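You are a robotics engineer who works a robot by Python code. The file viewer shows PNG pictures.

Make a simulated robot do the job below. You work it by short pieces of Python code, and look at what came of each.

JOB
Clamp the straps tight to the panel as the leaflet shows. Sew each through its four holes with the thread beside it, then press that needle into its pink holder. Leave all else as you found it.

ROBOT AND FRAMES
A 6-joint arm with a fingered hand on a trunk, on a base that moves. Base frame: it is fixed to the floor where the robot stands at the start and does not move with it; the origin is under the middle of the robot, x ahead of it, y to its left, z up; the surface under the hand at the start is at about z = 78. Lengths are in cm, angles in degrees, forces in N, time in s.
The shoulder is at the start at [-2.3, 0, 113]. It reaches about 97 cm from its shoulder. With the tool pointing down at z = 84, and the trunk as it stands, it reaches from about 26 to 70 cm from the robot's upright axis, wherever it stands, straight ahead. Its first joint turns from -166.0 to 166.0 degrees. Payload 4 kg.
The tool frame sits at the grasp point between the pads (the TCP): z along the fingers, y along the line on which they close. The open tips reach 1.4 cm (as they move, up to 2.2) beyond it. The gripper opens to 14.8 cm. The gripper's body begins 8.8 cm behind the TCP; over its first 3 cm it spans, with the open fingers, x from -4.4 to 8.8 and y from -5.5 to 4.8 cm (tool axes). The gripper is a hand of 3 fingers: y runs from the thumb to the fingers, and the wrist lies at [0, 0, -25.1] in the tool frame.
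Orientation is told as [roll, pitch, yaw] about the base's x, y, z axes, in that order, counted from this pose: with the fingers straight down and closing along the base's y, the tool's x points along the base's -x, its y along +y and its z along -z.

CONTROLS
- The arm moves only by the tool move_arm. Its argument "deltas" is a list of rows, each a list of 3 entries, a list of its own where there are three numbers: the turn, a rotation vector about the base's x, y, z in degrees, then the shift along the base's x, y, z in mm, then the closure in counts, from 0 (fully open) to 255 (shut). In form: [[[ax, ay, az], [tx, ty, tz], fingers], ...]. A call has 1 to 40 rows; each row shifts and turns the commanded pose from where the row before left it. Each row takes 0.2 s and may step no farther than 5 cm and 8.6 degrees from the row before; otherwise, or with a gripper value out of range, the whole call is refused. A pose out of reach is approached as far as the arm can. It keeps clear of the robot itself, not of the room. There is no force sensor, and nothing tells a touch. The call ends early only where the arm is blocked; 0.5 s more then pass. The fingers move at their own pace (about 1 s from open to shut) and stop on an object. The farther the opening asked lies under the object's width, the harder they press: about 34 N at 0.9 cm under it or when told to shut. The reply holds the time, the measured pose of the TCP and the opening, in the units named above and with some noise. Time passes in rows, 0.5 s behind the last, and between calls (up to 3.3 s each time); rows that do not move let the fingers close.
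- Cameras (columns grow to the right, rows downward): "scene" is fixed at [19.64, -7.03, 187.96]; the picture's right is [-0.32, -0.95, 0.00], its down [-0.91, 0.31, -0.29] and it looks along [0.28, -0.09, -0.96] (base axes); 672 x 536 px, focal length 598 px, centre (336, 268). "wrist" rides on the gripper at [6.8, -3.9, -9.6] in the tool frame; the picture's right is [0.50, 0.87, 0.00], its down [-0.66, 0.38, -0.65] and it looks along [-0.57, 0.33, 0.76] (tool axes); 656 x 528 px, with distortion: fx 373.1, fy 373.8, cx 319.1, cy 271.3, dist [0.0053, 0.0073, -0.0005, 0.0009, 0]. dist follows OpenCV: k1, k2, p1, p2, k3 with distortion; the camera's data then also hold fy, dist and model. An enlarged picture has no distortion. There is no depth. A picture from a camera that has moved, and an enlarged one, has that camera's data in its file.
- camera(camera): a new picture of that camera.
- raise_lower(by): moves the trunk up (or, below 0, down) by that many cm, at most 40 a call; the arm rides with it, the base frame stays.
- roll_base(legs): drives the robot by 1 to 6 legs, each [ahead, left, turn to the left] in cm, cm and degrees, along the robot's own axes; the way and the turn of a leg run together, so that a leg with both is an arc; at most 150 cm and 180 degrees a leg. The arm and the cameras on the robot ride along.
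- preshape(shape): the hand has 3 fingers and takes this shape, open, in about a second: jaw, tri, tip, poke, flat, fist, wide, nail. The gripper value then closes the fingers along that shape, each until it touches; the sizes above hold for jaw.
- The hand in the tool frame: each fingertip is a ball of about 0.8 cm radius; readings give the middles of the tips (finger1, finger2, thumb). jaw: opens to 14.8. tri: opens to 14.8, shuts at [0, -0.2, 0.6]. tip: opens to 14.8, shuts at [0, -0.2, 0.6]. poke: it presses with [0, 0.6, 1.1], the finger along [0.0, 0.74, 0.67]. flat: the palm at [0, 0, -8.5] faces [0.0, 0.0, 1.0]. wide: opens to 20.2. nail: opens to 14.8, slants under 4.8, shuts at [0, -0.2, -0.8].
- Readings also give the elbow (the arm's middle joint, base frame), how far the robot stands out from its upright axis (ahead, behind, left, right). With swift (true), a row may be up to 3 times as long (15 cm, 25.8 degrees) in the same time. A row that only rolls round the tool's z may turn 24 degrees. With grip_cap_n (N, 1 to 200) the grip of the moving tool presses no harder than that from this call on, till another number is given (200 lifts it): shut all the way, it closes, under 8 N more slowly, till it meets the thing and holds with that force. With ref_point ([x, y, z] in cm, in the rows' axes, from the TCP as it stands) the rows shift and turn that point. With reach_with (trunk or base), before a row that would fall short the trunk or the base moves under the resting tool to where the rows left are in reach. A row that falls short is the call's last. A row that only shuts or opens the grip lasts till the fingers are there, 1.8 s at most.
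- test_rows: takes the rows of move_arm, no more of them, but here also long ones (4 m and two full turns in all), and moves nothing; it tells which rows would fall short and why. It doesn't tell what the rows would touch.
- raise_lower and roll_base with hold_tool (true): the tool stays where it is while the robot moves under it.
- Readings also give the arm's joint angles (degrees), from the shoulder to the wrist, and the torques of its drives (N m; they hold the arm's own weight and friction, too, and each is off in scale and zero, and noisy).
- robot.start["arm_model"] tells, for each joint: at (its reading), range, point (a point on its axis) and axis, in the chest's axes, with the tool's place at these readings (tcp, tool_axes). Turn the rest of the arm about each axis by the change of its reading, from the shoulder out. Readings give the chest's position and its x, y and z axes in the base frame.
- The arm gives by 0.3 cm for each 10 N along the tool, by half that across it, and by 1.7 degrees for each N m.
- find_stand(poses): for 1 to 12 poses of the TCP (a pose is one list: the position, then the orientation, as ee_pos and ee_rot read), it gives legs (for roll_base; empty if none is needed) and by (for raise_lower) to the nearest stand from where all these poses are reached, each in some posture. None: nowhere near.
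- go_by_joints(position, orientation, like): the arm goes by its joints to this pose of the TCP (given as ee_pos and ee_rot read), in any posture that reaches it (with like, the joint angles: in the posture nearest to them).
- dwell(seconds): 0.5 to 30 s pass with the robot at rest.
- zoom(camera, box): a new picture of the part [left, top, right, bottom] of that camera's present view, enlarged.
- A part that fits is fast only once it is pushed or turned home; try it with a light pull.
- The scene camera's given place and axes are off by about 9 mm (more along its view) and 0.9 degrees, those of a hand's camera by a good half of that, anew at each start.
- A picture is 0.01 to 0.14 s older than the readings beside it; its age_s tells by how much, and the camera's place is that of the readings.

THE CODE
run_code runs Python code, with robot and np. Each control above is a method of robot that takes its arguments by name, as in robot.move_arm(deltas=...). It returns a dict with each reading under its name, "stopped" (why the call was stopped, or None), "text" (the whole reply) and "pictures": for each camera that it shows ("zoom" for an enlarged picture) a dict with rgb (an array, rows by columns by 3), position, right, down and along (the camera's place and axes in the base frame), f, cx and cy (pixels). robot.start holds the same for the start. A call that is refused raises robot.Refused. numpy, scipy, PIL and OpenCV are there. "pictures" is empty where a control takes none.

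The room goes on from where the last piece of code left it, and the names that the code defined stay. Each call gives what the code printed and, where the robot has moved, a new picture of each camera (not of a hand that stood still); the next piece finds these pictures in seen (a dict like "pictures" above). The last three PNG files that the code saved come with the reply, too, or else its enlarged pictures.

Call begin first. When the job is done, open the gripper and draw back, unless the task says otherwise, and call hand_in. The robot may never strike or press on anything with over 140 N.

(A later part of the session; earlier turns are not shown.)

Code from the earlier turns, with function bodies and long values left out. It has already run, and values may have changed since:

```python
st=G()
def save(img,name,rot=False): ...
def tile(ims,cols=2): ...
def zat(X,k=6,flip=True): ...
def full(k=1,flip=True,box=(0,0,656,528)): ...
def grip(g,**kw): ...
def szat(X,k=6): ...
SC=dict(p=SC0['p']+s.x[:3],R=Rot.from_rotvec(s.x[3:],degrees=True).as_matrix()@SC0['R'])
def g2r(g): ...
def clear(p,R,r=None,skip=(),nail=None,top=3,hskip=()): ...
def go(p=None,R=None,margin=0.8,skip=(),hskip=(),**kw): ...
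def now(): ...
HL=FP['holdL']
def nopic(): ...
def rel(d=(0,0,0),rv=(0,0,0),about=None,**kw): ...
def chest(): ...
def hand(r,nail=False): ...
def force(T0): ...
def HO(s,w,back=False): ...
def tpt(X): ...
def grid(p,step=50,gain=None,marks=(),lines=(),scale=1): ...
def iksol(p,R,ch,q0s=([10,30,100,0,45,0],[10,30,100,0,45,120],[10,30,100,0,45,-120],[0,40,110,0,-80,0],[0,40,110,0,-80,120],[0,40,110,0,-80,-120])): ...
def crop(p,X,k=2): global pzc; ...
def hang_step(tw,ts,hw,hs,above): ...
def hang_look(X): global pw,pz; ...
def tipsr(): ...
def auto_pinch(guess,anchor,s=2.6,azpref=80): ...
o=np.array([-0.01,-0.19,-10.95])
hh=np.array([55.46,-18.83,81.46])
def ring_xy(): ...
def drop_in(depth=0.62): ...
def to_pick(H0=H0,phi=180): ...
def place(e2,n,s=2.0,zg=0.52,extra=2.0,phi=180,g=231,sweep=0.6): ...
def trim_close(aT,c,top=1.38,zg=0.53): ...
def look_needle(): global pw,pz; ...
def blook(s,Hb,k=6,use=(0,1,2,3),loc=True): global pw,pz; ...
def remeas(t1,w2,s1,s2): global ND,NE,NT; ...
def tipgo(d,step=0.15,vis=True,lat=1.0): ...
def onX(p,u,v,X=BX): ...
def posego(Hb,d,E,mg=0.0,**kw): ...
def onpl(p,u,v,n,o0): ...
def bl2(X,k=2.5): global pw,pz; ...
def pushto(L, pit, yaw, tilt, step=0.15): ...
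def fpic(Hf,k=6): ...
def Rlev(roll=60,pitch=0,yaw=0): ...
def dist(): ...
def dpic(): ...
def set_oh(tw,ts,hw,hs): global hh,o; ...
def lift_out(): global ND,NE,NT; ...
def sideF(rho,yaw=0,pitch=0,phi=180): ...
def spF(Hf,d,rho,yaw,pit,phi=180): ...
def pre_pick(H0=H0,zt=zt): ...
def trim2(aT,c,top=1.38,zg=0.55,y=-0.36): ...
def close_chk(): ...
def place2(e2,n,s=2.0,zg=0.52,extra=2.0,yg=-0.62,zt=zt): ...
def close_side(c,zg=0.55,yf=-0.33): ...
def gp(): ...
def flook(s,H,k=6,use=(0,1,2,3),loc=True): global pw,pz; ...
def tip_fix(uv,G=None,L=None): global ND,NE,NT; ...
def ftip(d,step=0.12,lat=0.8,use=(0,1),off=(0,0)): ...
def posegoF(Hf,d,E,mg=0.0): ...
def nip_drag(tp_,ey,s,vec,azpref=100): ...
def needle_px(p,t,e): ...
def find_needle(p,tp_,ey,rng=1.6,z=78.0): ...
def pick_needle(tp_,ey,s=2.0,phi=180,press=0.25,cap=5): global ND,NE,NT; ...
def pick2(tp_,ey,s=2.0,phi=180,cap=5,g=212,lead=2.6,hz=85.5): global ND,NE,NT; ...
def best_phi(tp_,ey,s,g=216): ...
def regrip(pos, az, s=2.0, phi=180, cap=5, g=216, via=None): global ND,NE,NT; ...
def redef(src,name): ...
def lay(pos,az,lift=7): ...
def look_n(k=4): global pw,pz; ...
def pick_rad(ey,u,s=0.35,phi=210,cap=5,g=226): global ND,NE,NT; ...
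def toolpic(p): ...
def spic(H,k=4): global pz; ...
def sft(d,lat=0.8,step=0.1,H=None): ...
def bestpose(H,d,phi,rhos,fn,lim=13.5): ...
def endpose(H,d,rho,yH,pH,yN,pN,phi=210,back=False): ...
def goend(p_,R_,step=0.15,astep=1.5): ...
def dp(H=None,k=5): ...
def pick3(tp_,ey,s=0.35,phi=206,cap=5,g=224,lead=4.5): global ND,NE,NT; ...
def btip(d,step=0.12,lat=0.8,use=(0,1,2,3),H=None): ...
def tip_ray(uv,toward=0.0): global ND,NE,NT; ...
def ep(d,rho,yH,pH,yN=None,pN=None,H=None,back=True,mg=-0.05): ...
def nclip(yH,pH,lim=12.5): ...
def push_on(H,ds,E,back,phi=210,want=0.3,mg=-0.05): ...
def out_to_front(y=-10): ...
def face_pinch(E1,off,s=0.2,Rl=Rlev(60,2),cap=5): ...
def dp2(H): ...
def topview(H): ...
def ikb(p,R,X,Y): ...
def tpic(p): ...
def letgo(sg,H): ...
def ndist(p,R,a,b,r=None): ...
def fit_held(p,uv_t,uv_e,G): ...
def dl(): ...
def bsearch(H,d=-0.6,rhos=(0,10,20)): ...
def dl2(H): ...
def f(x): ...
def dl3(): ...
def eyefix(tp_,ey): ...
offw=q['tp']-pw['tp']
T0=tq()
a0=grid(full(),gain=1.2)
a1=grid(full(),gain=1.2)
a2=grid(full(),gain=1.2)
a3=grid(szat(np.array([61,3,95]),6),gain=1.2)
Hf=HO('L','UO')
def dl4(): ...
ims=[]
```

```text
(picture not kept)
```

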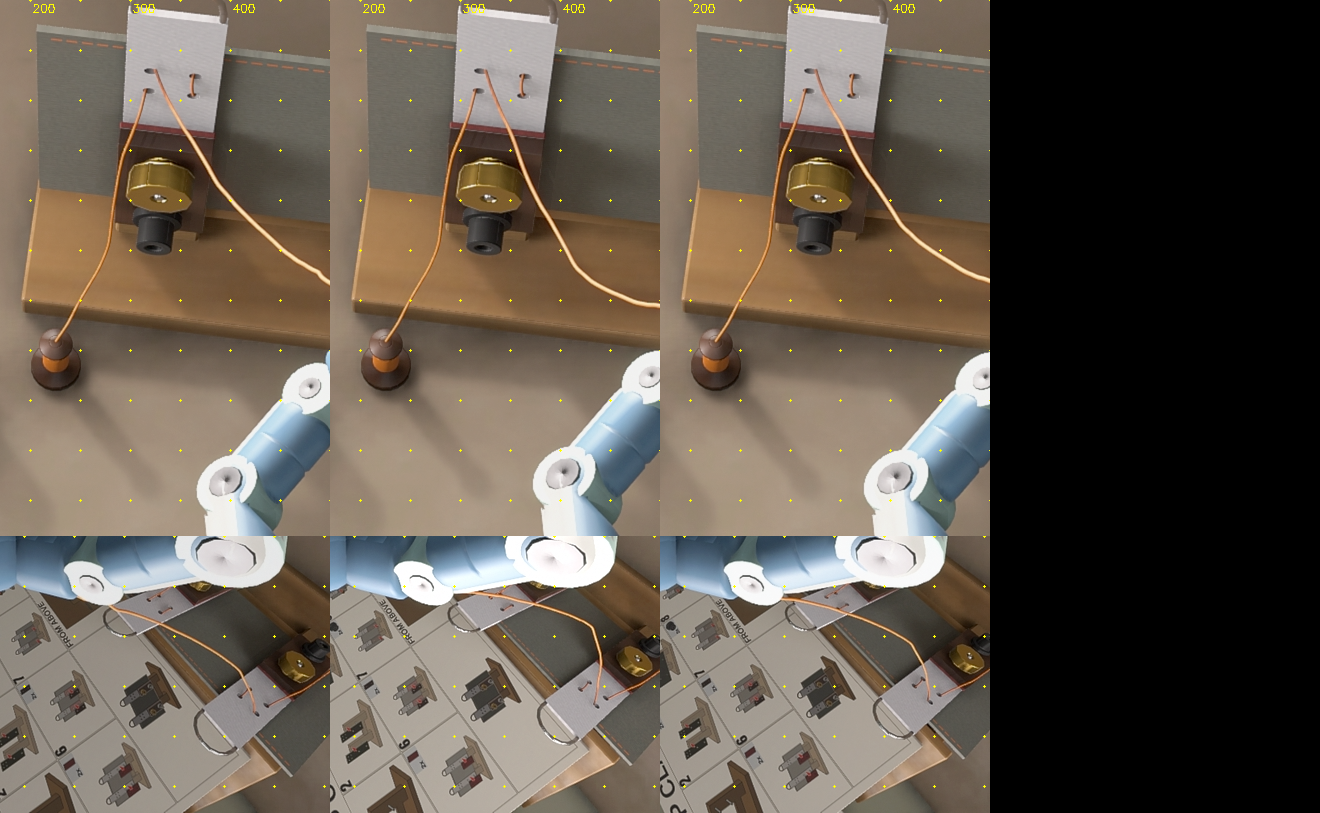

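```python
ims=[]
for P_ in ([42,-5.1,131.0],[41.7,-5.2,131.6],[41.5,-5.2,132.1]):
    go(P_,Rlev(60,15),quiet=True,step=0.2); ims.append(dl4())
nopic(); save(tile(ims,4),'a.png')
```

```text
drawn 39.6 ([0.73, 0.65, 0.57], [-0.66, -0.54, -0.55])
drawn 40.2 ([0.73, 0.65, 0.57], [-0.66, -0.54, -0.55])
drawn 40.9 ([0.73, 0.65, 0.57], [-0.66, -0.54, -0.55])
at 9573 s; pictures: scene, wrist, z.png, a.png
```

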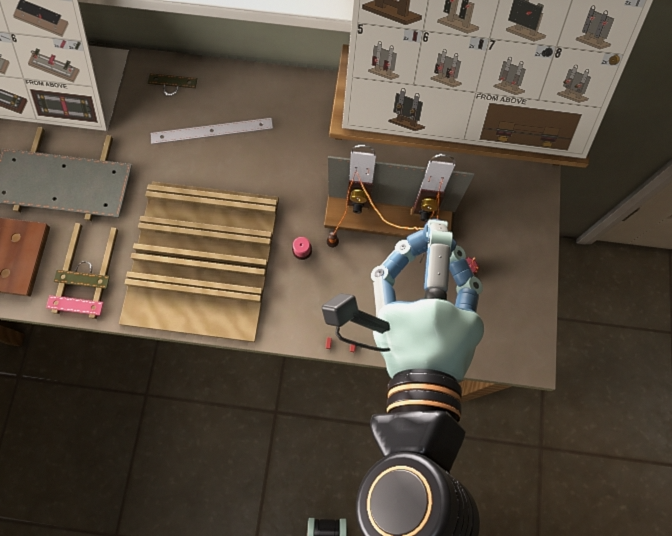

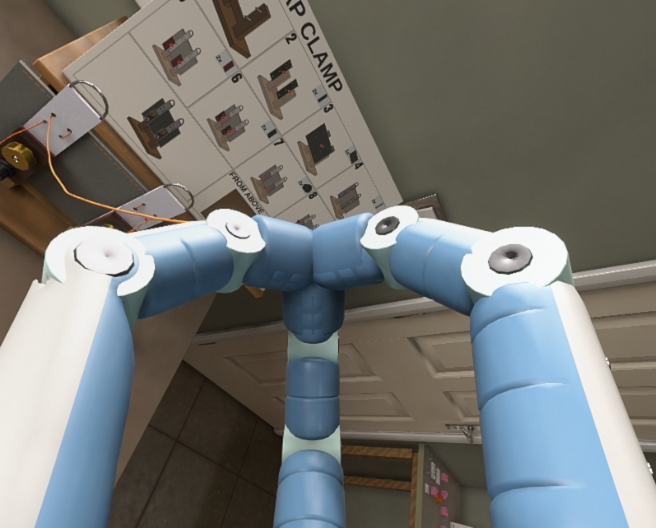

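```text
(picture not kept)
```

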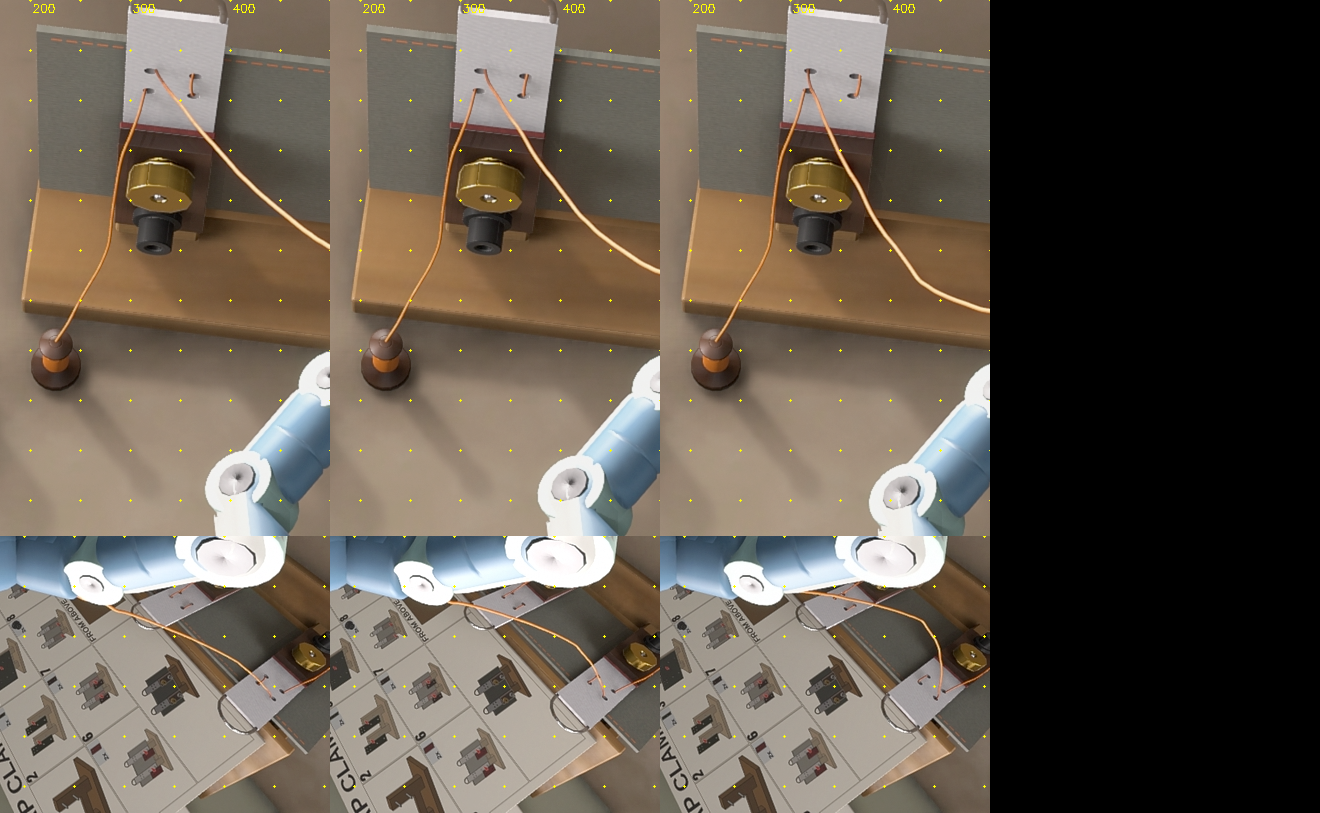

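```python
ims=[]
for P_ in ([41.0,-5.3,133.2],[40.7,-5.3,134.0],[40.4,-5.4,134.6]):
    go(P_,Rlev(60,15),quiet=True,step=0.2); ims.append(dl4())
nopic(); save(tile(ims,4),'a.png')
```

```text
drawn 42.0 ([0.73, 0.65, 0.57], [-0.66, -0.54, -0.55])
drawn 42.7 ([0.73, 0.65, 0.57], [-0.66, -0.54, -0.55])
drawn 43.4 ([0.73, 0.65, 0.57], [-0.66, -0.54, -0.55])
at 9579 s; pictures: scene, wrist, z.png, a.png
```

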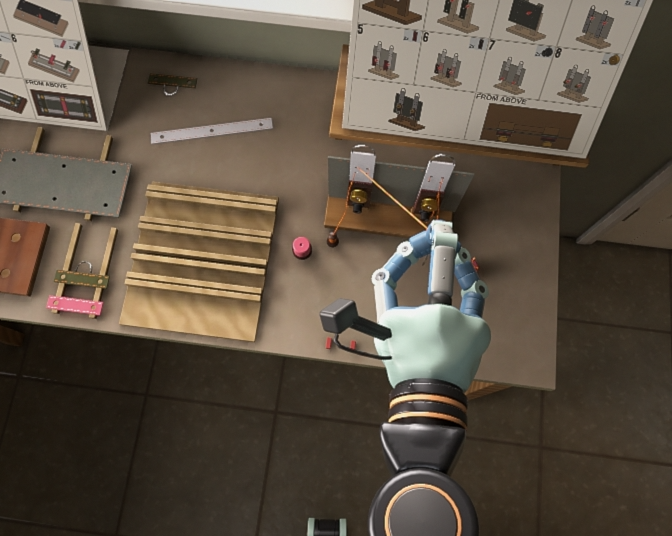

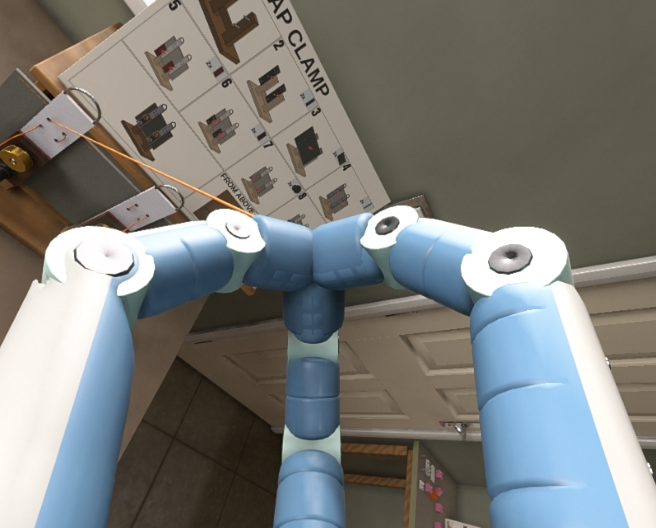

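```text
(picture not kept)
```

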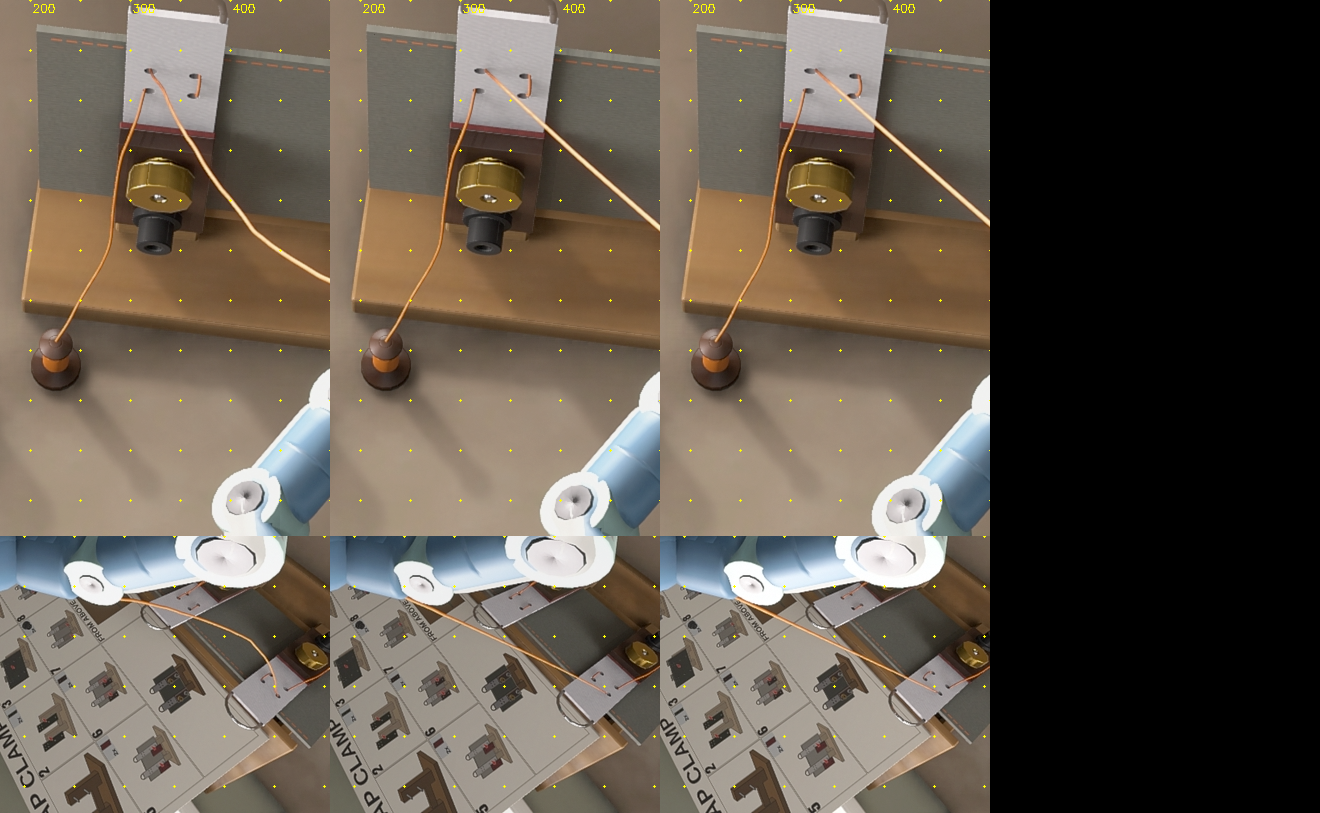

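```python
ims=[]
for P_ in ([40.15,-5.4,135.2],[39.9,-5.45,135.8]):
    go(P_,Rlev(60,15),quiet=True,step=0.15); ims.append(dl4())
ims.append(grid(crop(szat(Hf,6),Hf+[0,-1,-3],2),gain=1.2)[:,170:500]); nopic(); save(tile(ims,4),'a.png')
```

```text
drawn 44.0 ([0.73, 0.65, 0.57], [-0.66, -0.54, -0.55])
drawn 44.6 ([0.73, 0.65, 0.57], [-0.66, -0.54, -0.55])
at 9584 s; pictures: scene, wrist, z.png, a.png
```

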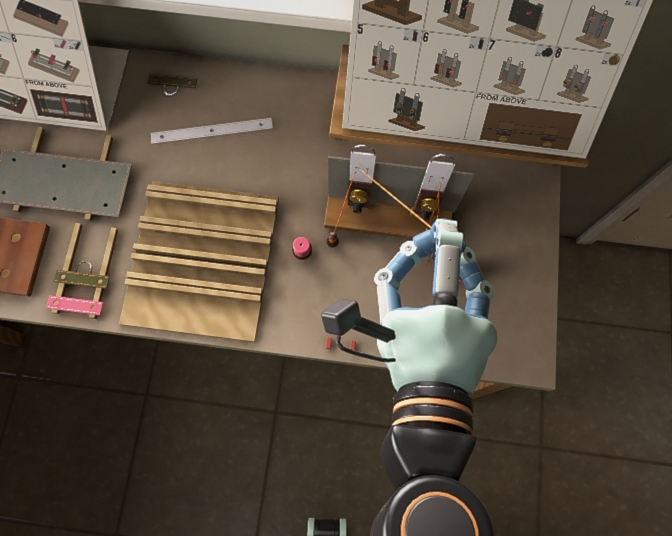

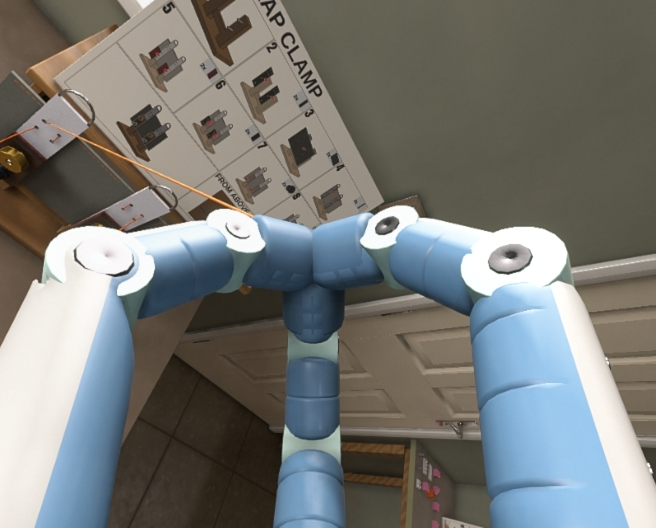

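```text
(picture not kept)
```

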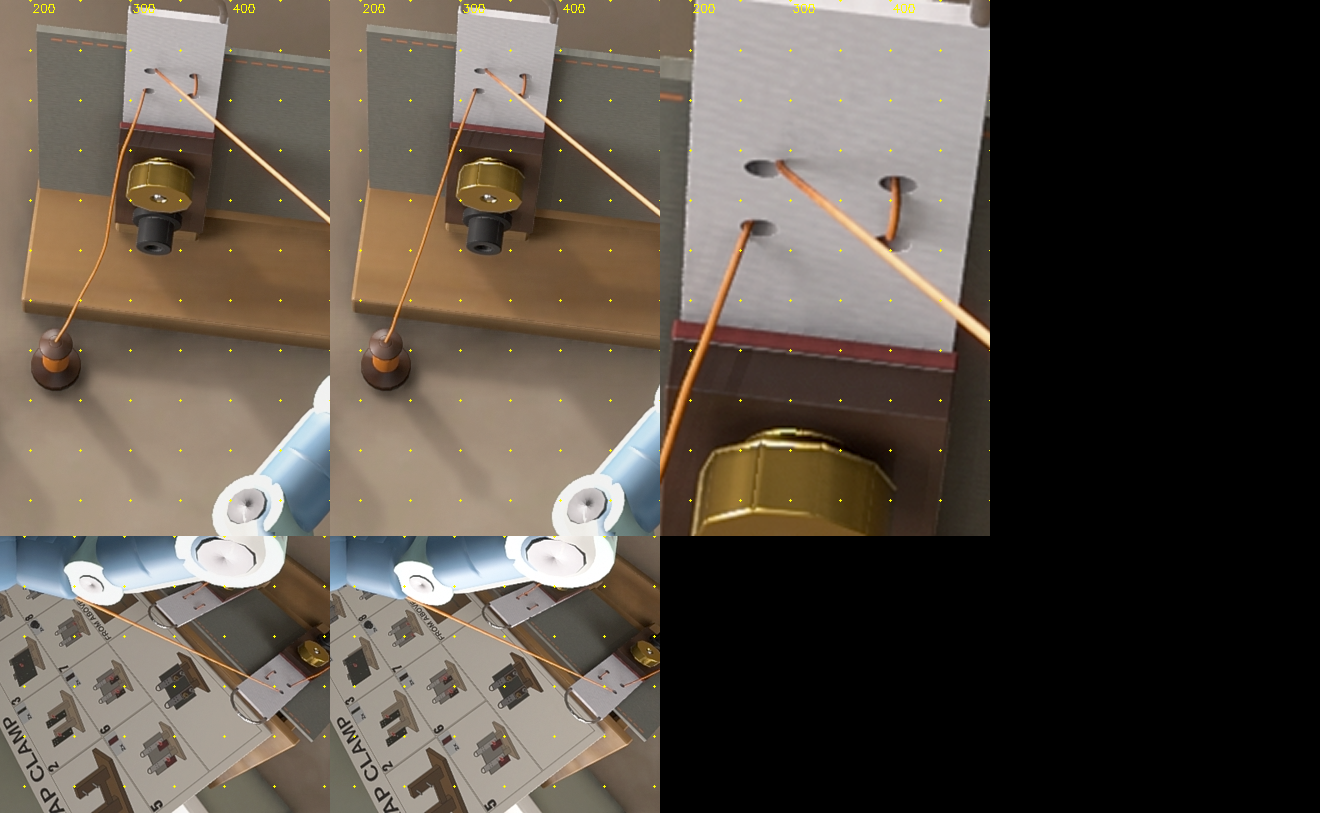

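```python
import datetime,inspect
print(now(), HL)
```

```text
(array([ 40.062,  -5.243, 135.867]), array([[ 0.223,  0.13 ,  0.966],
       [ 0.502, -0.865,  0.001],
       [ 0.836,  0.485, -0.258]])) [55.455 12.076 81.29 ]
at 9585 s; pictures: scene, wrist
```

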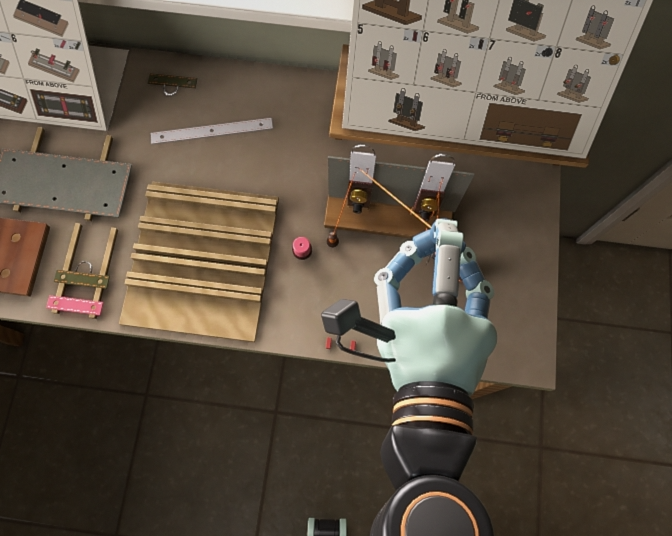

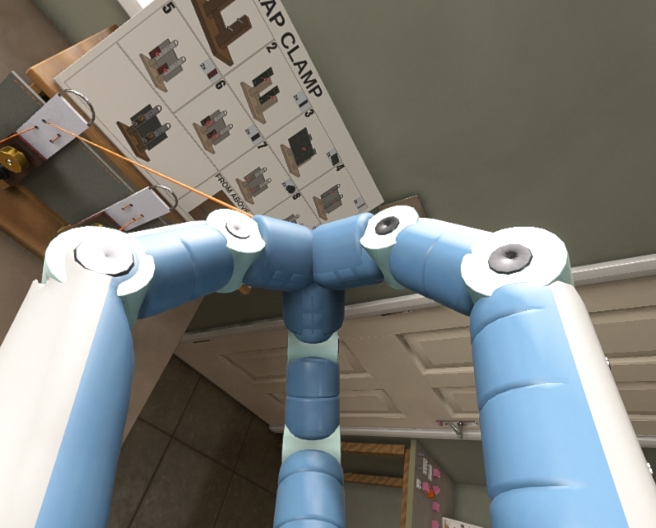

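```python
ch=chest()
for p,R in [((50,11,100),Rlev(75,8)),((55.5,12.1,89),Rlev(85,4)),((55.9,11.9,86.3),Rlev(61,0)),((55.5,12.1,89),Rlev(85,4,20)),((55.9,11.9,86.3),Rlev(61,0,20))]:
    print(p,iksol(np.array(p,float),R,ch))
print(st.last['joint angles'])
go([43,0,124],Rlev(65,12),quiet=True,step=1.5)
go([48,10,110],Rlev(80,6),quiet=True,step=1.5)
robot.dwell(seconds=1.5); now(); print(st.tp)
q=zat(st.tp+[0,0,-3],2); nopic(); save(tile([grid(q,gain=1.3),grid(szat(st.tp+[4,0,-10],3),gain=1.2)]),'a.png')
```

```text
(50, 11, 100) [([-28.0, 34.0, 122.0, -148.0, 70.0, -117.0], 16), ([-28.0, 34.0, 122.0, 32.0, -70.0, 63.0], 25)]
(55.5, 12.1, 89) [([-25.0, 55.0, 104.0, -152.0, 77.0, -104.0], 12), ([-25.0, 55.0, 104.0, 28.0, -77.0, 76.0], 38)]
(55.9, 11.9, 86.3) [([-24.0, 62.0, 99.0, -154.0, 82.0, -127.0], 10), ([-24.0, 62.0, 99.0, 26.0, -82.0, 53.0], 33)]
(55.5, 12.1, 89) [([-14.0, 54.0, 108.0, 177.0, 76.0, -97.0], -13), ([-14.0, 54.0, 108.0, -3.0, -76.0, 83.0], 39)]
(55.9, 11.9, 86.3) [([-14.0, 61.0, 103.0, 176.0, 82.0, -121.0], -12), ([-14.0, 61.0, 103.0, -4.0, -82.0, 59.0], 33)]
[-9.0, -26.5, 0.0, 122.1, 93.8, -11.4, -32.3]
[ 47.988  10.33  110.225]
    d=((73.6+0.03*X[:,1]+0.44*(X[:,2]-92))-X[:,0])*0.915-H[:,3]; d[(X[:,1]>9+H[:,3])|(X[:,2]<92)|(X[:,2]>128)]=99
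    out.append((round(float(d.min()),2),'leaflet',N[d.argmin()]))
    return sorted(out)[:top]
at 9596 s; pictures: scene, wrist, z.png, a.png
```

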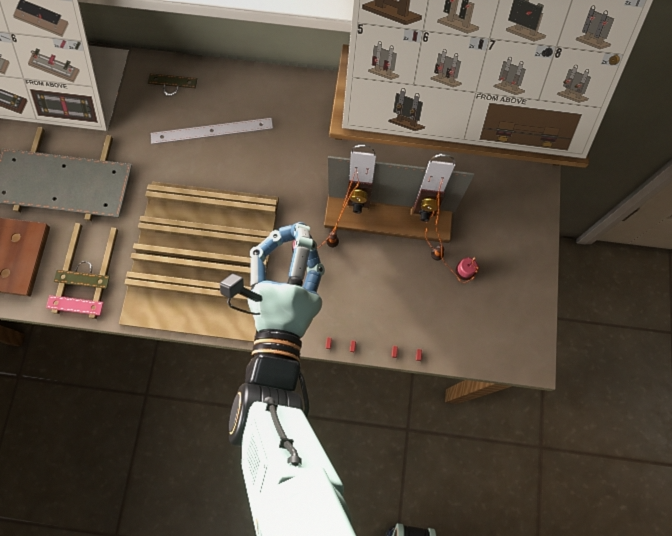

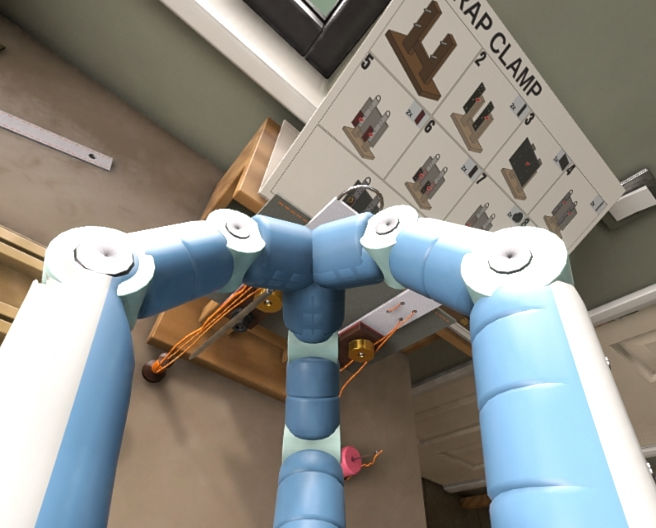

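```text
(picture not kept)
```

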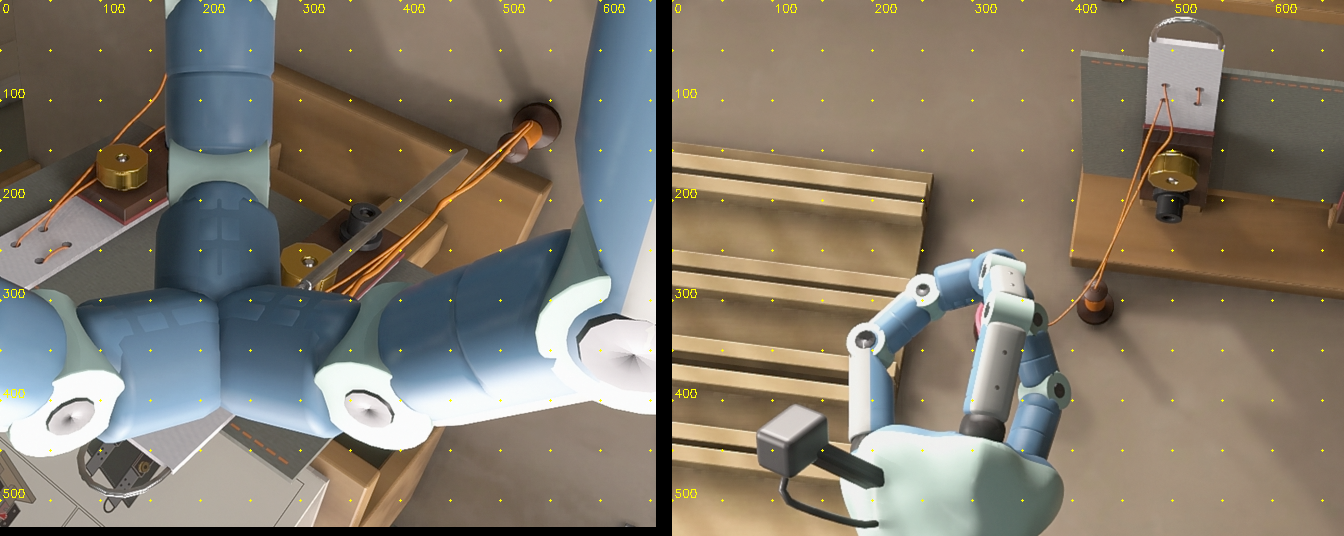

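```python
go([49,14,101],Rlev(85,4),quiet=True,step=1.2)
go([52,13,94],Rlev(85,4),quiet=True,step=0.8)
go([55.6,12.1,92.5],Rlev(85,4),quiet=True,step=0.5)
robot.dwell(seconds=2); now(); print(st.tp, st.last['joint angles'])
X=HL+[0,0,1.5]
pw=zat(X,4); pz=crop(szat(X,6),X,2); nopic(); save(tile([grid(pw,gain=1.3),grid(pz,gain=1.3)]),'a.png')
```

```text
[55.435 12.301 92.524] [-24.9, 50.5, 0.0, 106.7, 28.4, -74.6, 74.5]
at 9606 s; pictures: scene, wrist, z.png, a.png
```

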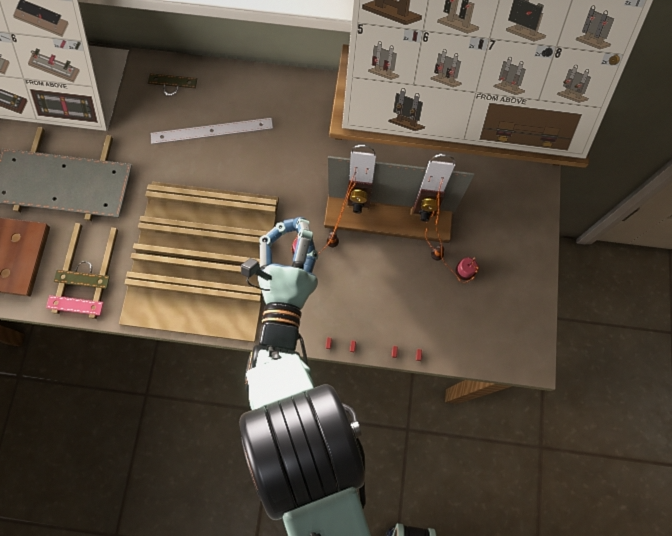

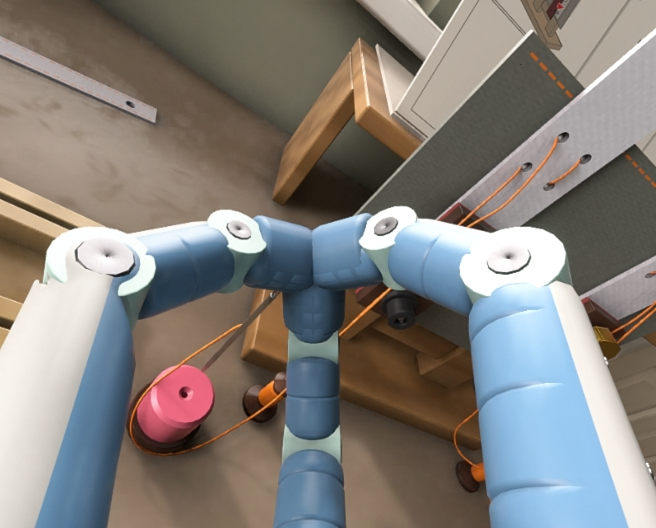

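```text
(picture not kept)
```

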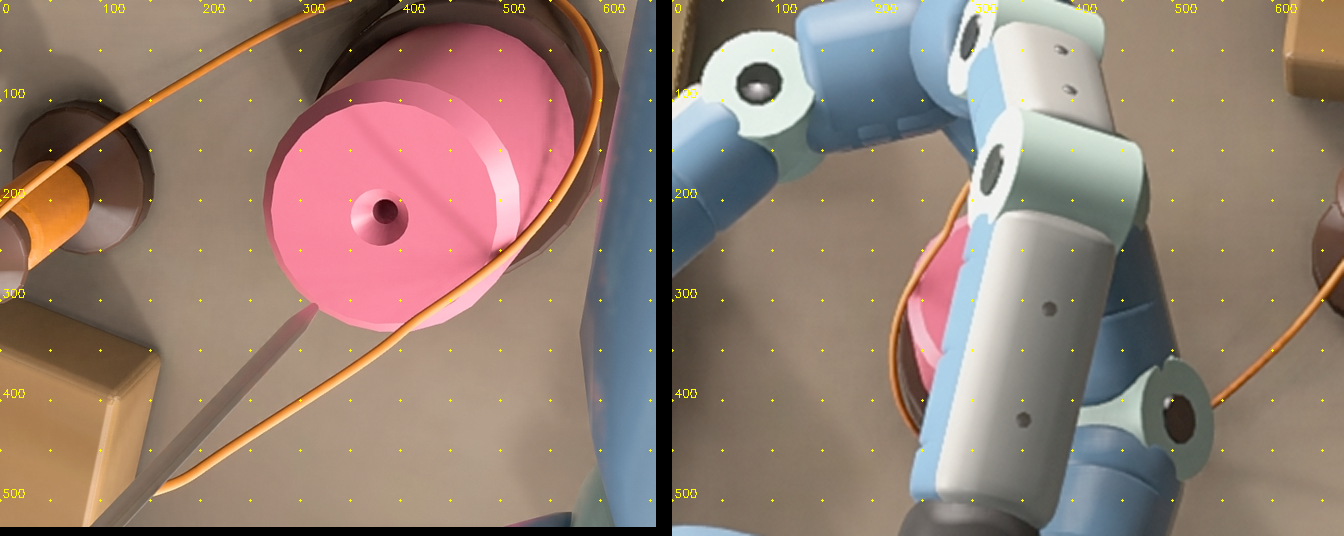

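```python
go([55.6,12.1,92.3],Rlev(100,4),quiet=True,step=0.5,astep=2)
robot.dwell(seconds=2); now(); print(st.tp, st.last['joint angles'])
X=HL+[0,0,1.0]
hang_look(X)
```

```text
[55.509 12.333 92.116] [-25.0, 51.3, 0.0, 106.1, 28.8, -74.8, 89.4]
at 9611 s; pictures: scene, wrist, z.png, a.png
```

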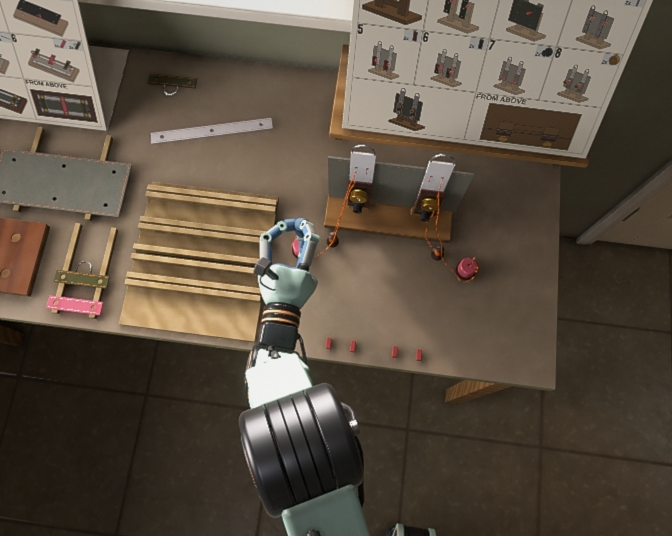

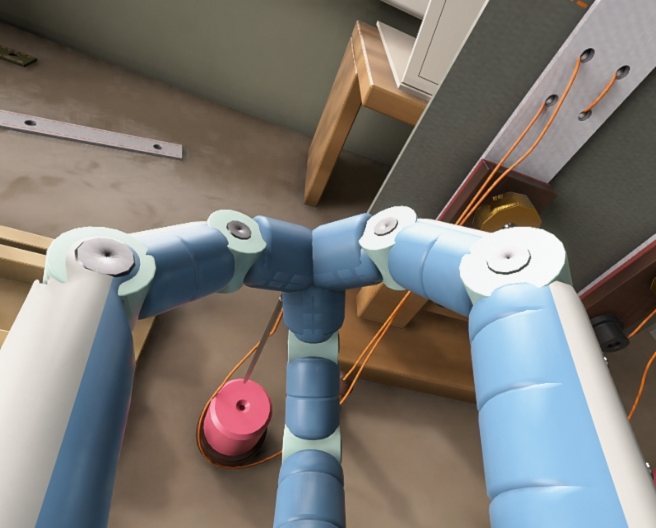

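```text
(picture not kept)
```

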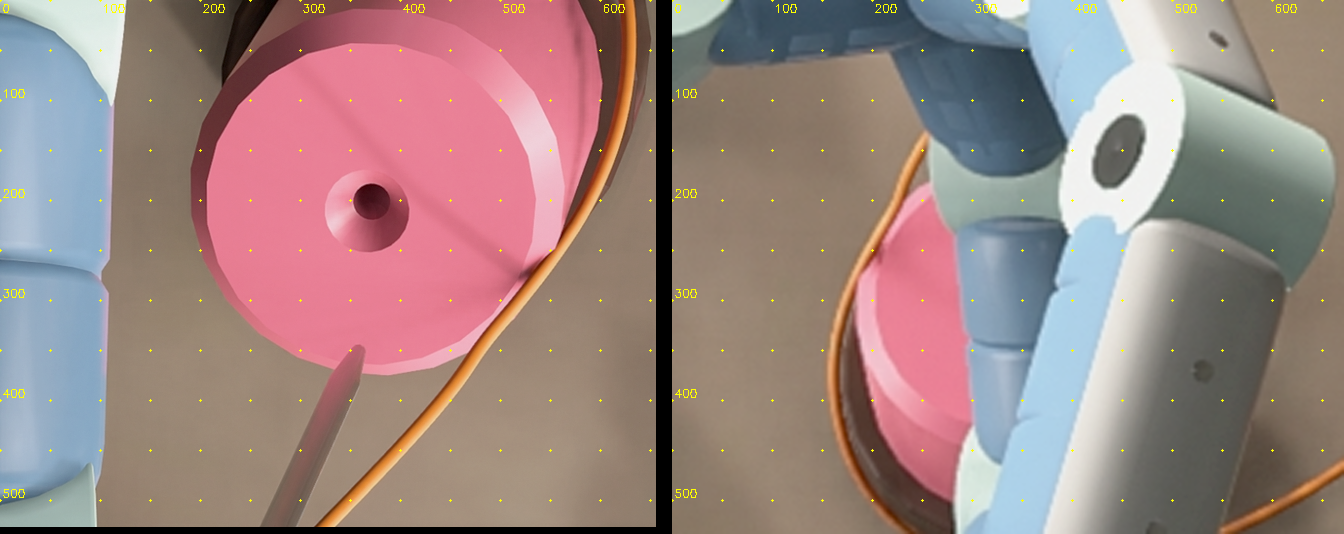

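```python
H_,N_=hand(g2r(255),True); ch=chest()
def occ(p,R,X,c):
    P=H_[:,:3]@R.T+p; d=c-X; L=np.linalg.norm(d); d=d/L; t=np.clip((P-X)@d,0,L); m=np.linalg.norm(P-X-t[:,None]*d,axis=1)-H_[:,3]
    k=np.array(['cam' not in n for n in N_]) if L<40 else np.ones(len(N_),bool)
    return round(float(m[k].min()),2)
p=np.array([55.5,12.2,90.3])
print(set(N_))
for yaw in (-30,-20,-10,0,25,35,45):
    for roll in (70,85,95):
        R=Rlev(roll,4,yaw)
        print(yaw,roll,occ(p,R,HL,SC['p']),occ(p,R,HL+[0,0,1],SC['p']),clear(p,R,top=1),iksol(p,R,ch,q0s=([0,40,110,0,-80,60],)))
```

```text
{'cam', 'f2tip', 'f11', 'f20', 'th1', 'th2', 'thtip', 'f12', 'f1tip', 'f22', 'th0', 'wrist', 'f21', 'neck', 'palm', 'f10'}
-30 70 -0.66 -0.79 [(5.65, 'rails', 'palm')] [([-34.0, 61.0, 83.0, 69.0, -79.0, 41.0], 36)]
-30 85 -0.66 -0.6 [(5.37, 'holdL', 'f21')] [([-34.0, 61.0, 83.0, 69.0, -79.0, 56.0], 36)]
-30 95 -0.3 -0.37 [(4.86, 'holdL', 'f21')] [([-34.0, 61.0, 83.0, 69.0, -79.0, 66.0], 36)]
-20 70 -0.28 -0.38 [(5.93, 'rails', 'palm')] [([-32.0, 58.0, 92.0, 57.0, -77.0, 49.0], 38)]
-20 85 -0.67 -0.7 [(5.31, 'holdL', 'f21')] [([-32.0, 58.0, 92.0, 57.0, -77.0, 64.0], 38)]
-20 95 -0.7 -0.77 [(4.85, 'holdL', 'f21')] [([-32.0, 58.0, 92.0, 57.0, -77.0, 74.0], 38)]
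-10 70 0.12 -0.03 [(6.03, 'holdL', 'f21')] [([-29.0, 55.0, 100.0, 43.0, -76.0, 55.0], 39)]
-10 85 -0.53 -0.78 [(5.19, 'holdL', 'f21')] [([-29.0, 55.0, 100.0, 43.0, -76.0, 70.0], 39)]
-10 95 -0.55 -0.68 [(4.77, 'holdL', 'f21')] [([-29.0, 55.0, 100.0, 43.0, -76.0, 80.0], 39)]
0 70 -0.19 -0.14 [(6.0, 'holdL', 'f21')] [([-25.0, 54.0, 105.0, 28.0, -76.0, 60.0], 39)]
0 85 -0.24 -0.03 [(5.09, 'holdL', 'f21')] [([-25.0, 54.0, 105.0, 28.0, -76.0, 75.0], 39)]
0 95 -0.23 -0.33 [(4.62, 'holdL', 'f21')] [([-25.0, 54.0, 105.0, 28.0, -76.0, 85.0], 39)]
25 70 0.53 0.52 [(6.11, 'holdL', 'f21')] [([-12.0, 52.0, 109.0, -11.0, -75.0, 70.0], 38)]
25 85 0.96 0.74 [(5.07, 'holdL', 'f21')] [([-12.0, 52.0, 109.0, -11.0, -75.0, 85.0], 38)]
25 95 0.63 0.45 [(4.48, 'holdL', 'f21')] [([-12.0, 52.0, 109.0, -11.0, -75.0, 95.0], 38)]
35 70 0.92 0.71 [(5.89, 'spoolL', 'f21')] [([-7.0, 53.0, 106.0, -26.0, -74.0, 75.0], 41)]
35 85 1.08 0.84 [(5.17, 'holdL', 'f21')] [([-7.0, 53.0, 106.0, -26.0, -74.0, 90.0], 41)]
35 95 0.94 0.72 [(4.53, 'holdL', 'f21')] [([-7.0, 53.0, 106.0, -26.0, -74.0, 100.0], 41)]
45 70 0.57 0.4 [(5.53, 'spoolL', 'f21')] [([-3.0, 54.0, 101.0, -42.0, -73.0, 81.0], 42)]
45 85 0.75 0.54 [(4.97, 'spoolL', 'f21')] [([-3.0, 54.0, 101.0, -42.0, -73.0, 96.0], 42)]
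45 95 0.84 0.63 [(4.65, 'holdL', 'f21')] [([-3.0, 54.0, 101.0, -42.0, -73.0, 106.0], 42)]
at 9611 s; pictures: none, as the robot has not moved
```

```python
go([55.6,12.0,92.2],Rlev(85,4,30),quiet=True,step=0.5,astep=2)
robot.dwell(seconds=2); now(); print(st.tp, st.last['joint angles'])
X=HL+[0,0,1.0]
hang_look(X)
```

```text
[55.558 12.207 92.105] [-9.3, 50.0, 0.0, 108.7, -18.9, -73.7, 87.7]
at 9618 s; pictures: scene, wrist, z.png, a.png
```

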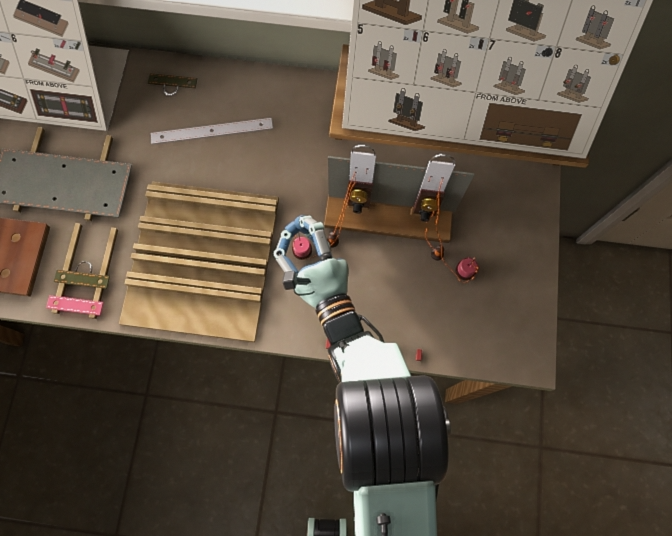

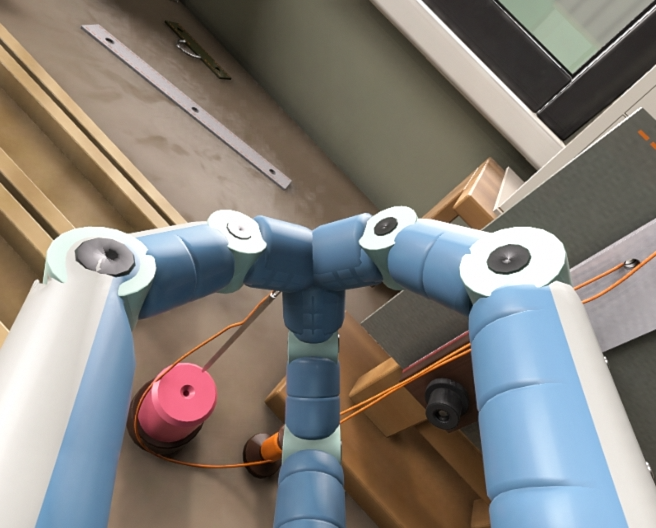

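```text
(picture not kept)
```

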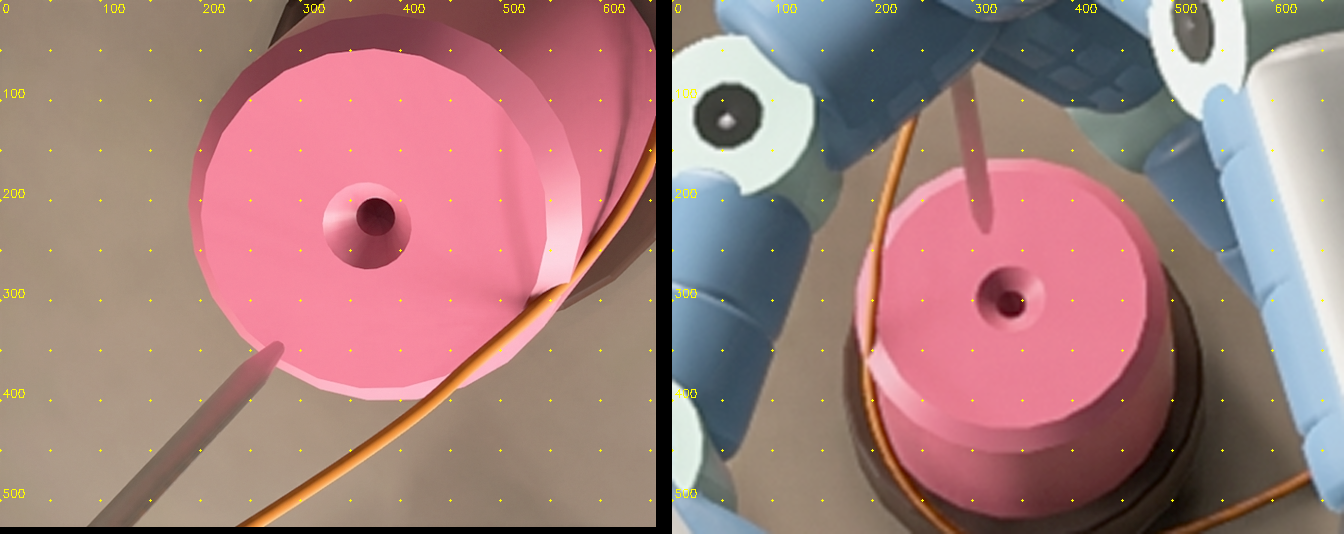

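```python
h=hang_step((280,346),(988-672,232),(367,226),(1011-672,298),0.5)
print(st.tp); hang_look(h+[0,0,0.5])
```

```text
tip [55.38 12.25 83.67] [0.01, 0.01] hole [55.38 12.11 81.64] [0.002, 0.002] d [-0.01 -0.14 -2.03] tip-TCP [-0.18  0.04 -8.43]
[55.643 12.15  90.731]
at 9621 s; pictures: scene, wrist, z.png, a.png
```

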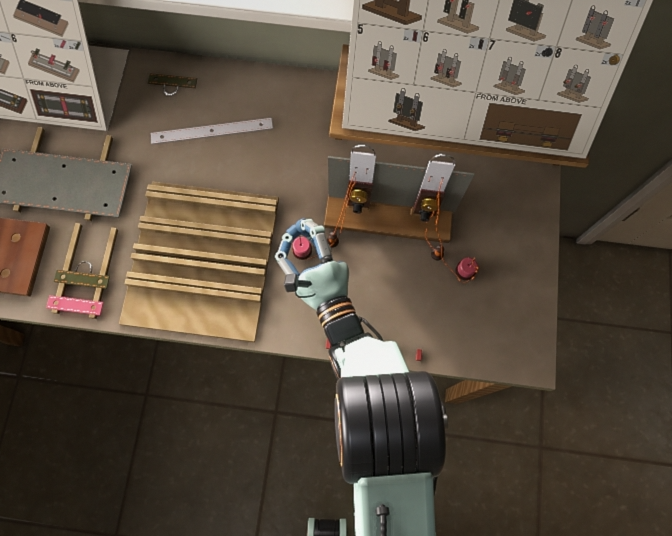

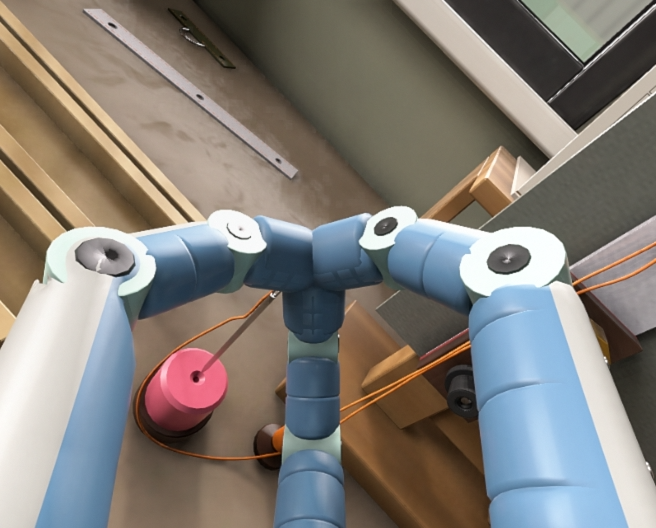

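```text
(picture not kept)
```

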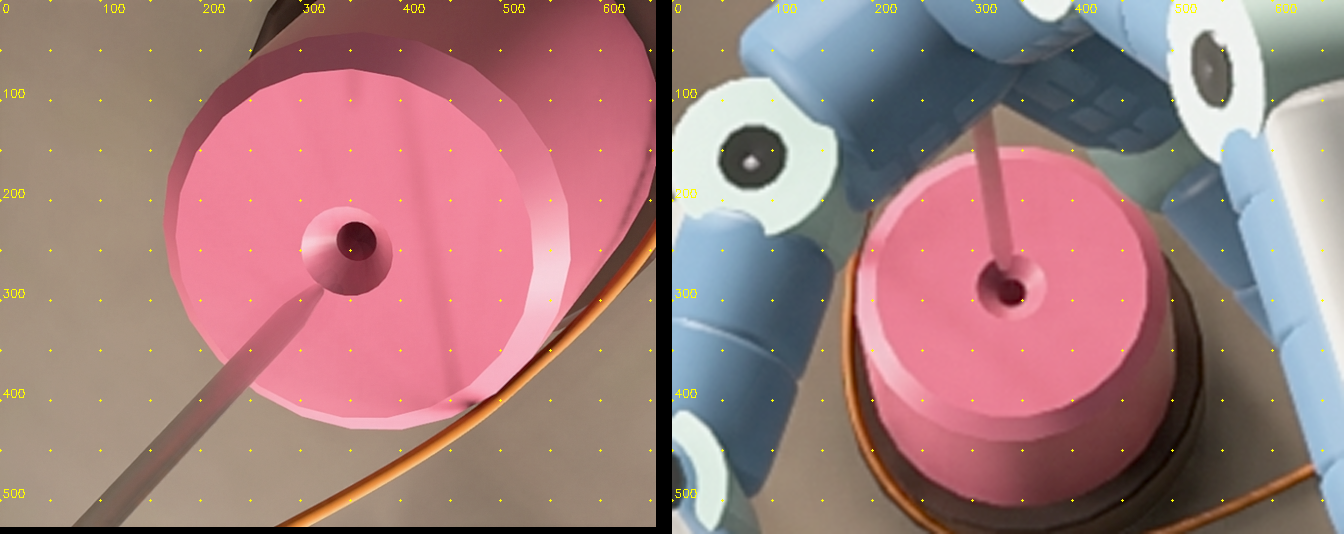

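```python
set_oh((320,287),(1006-672,272),(347,251),(1011-672,286))
aim=hh-o; ims=[]
for dz in (0.15,-0.25,-0.6,-1.2):
    e=aim+[0,0,dz]-st.tp; e[:2]*=0.5; rel(e,step=0.08); now(); print((st.tp+o-hh).round(2))
    ims.append(grid(zat(hh+[0,0,2.2],3),gain=1.3))
nopic(); save(tile(ims),'a.png')
```

```text
tip-hole [-0.1   0.01  0.74] o [-0.48 -0.02 -7.97] [0.051, 0.051] [0.039, 0.039]
[-0.06 -0.07  0.01]
[-0.05  0.01 -0.19]
[-0.17  0.09 -0.61]
[ 0.05 -0.04 -1.31]
at 9631 s; pictures: scene, wrist, z.png, a.png
```

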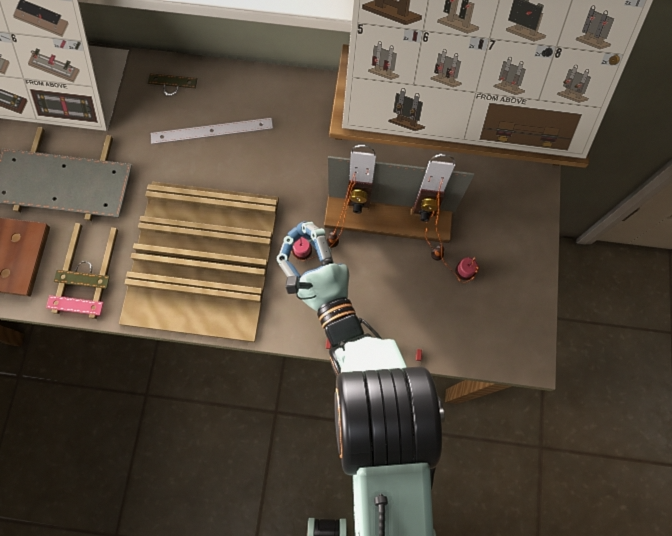

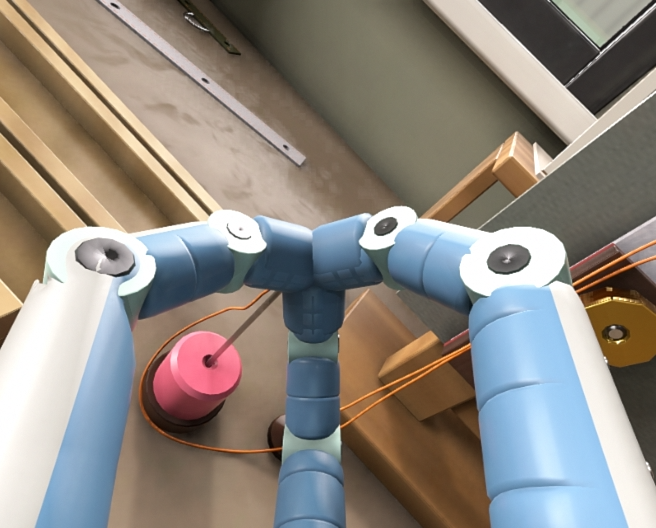

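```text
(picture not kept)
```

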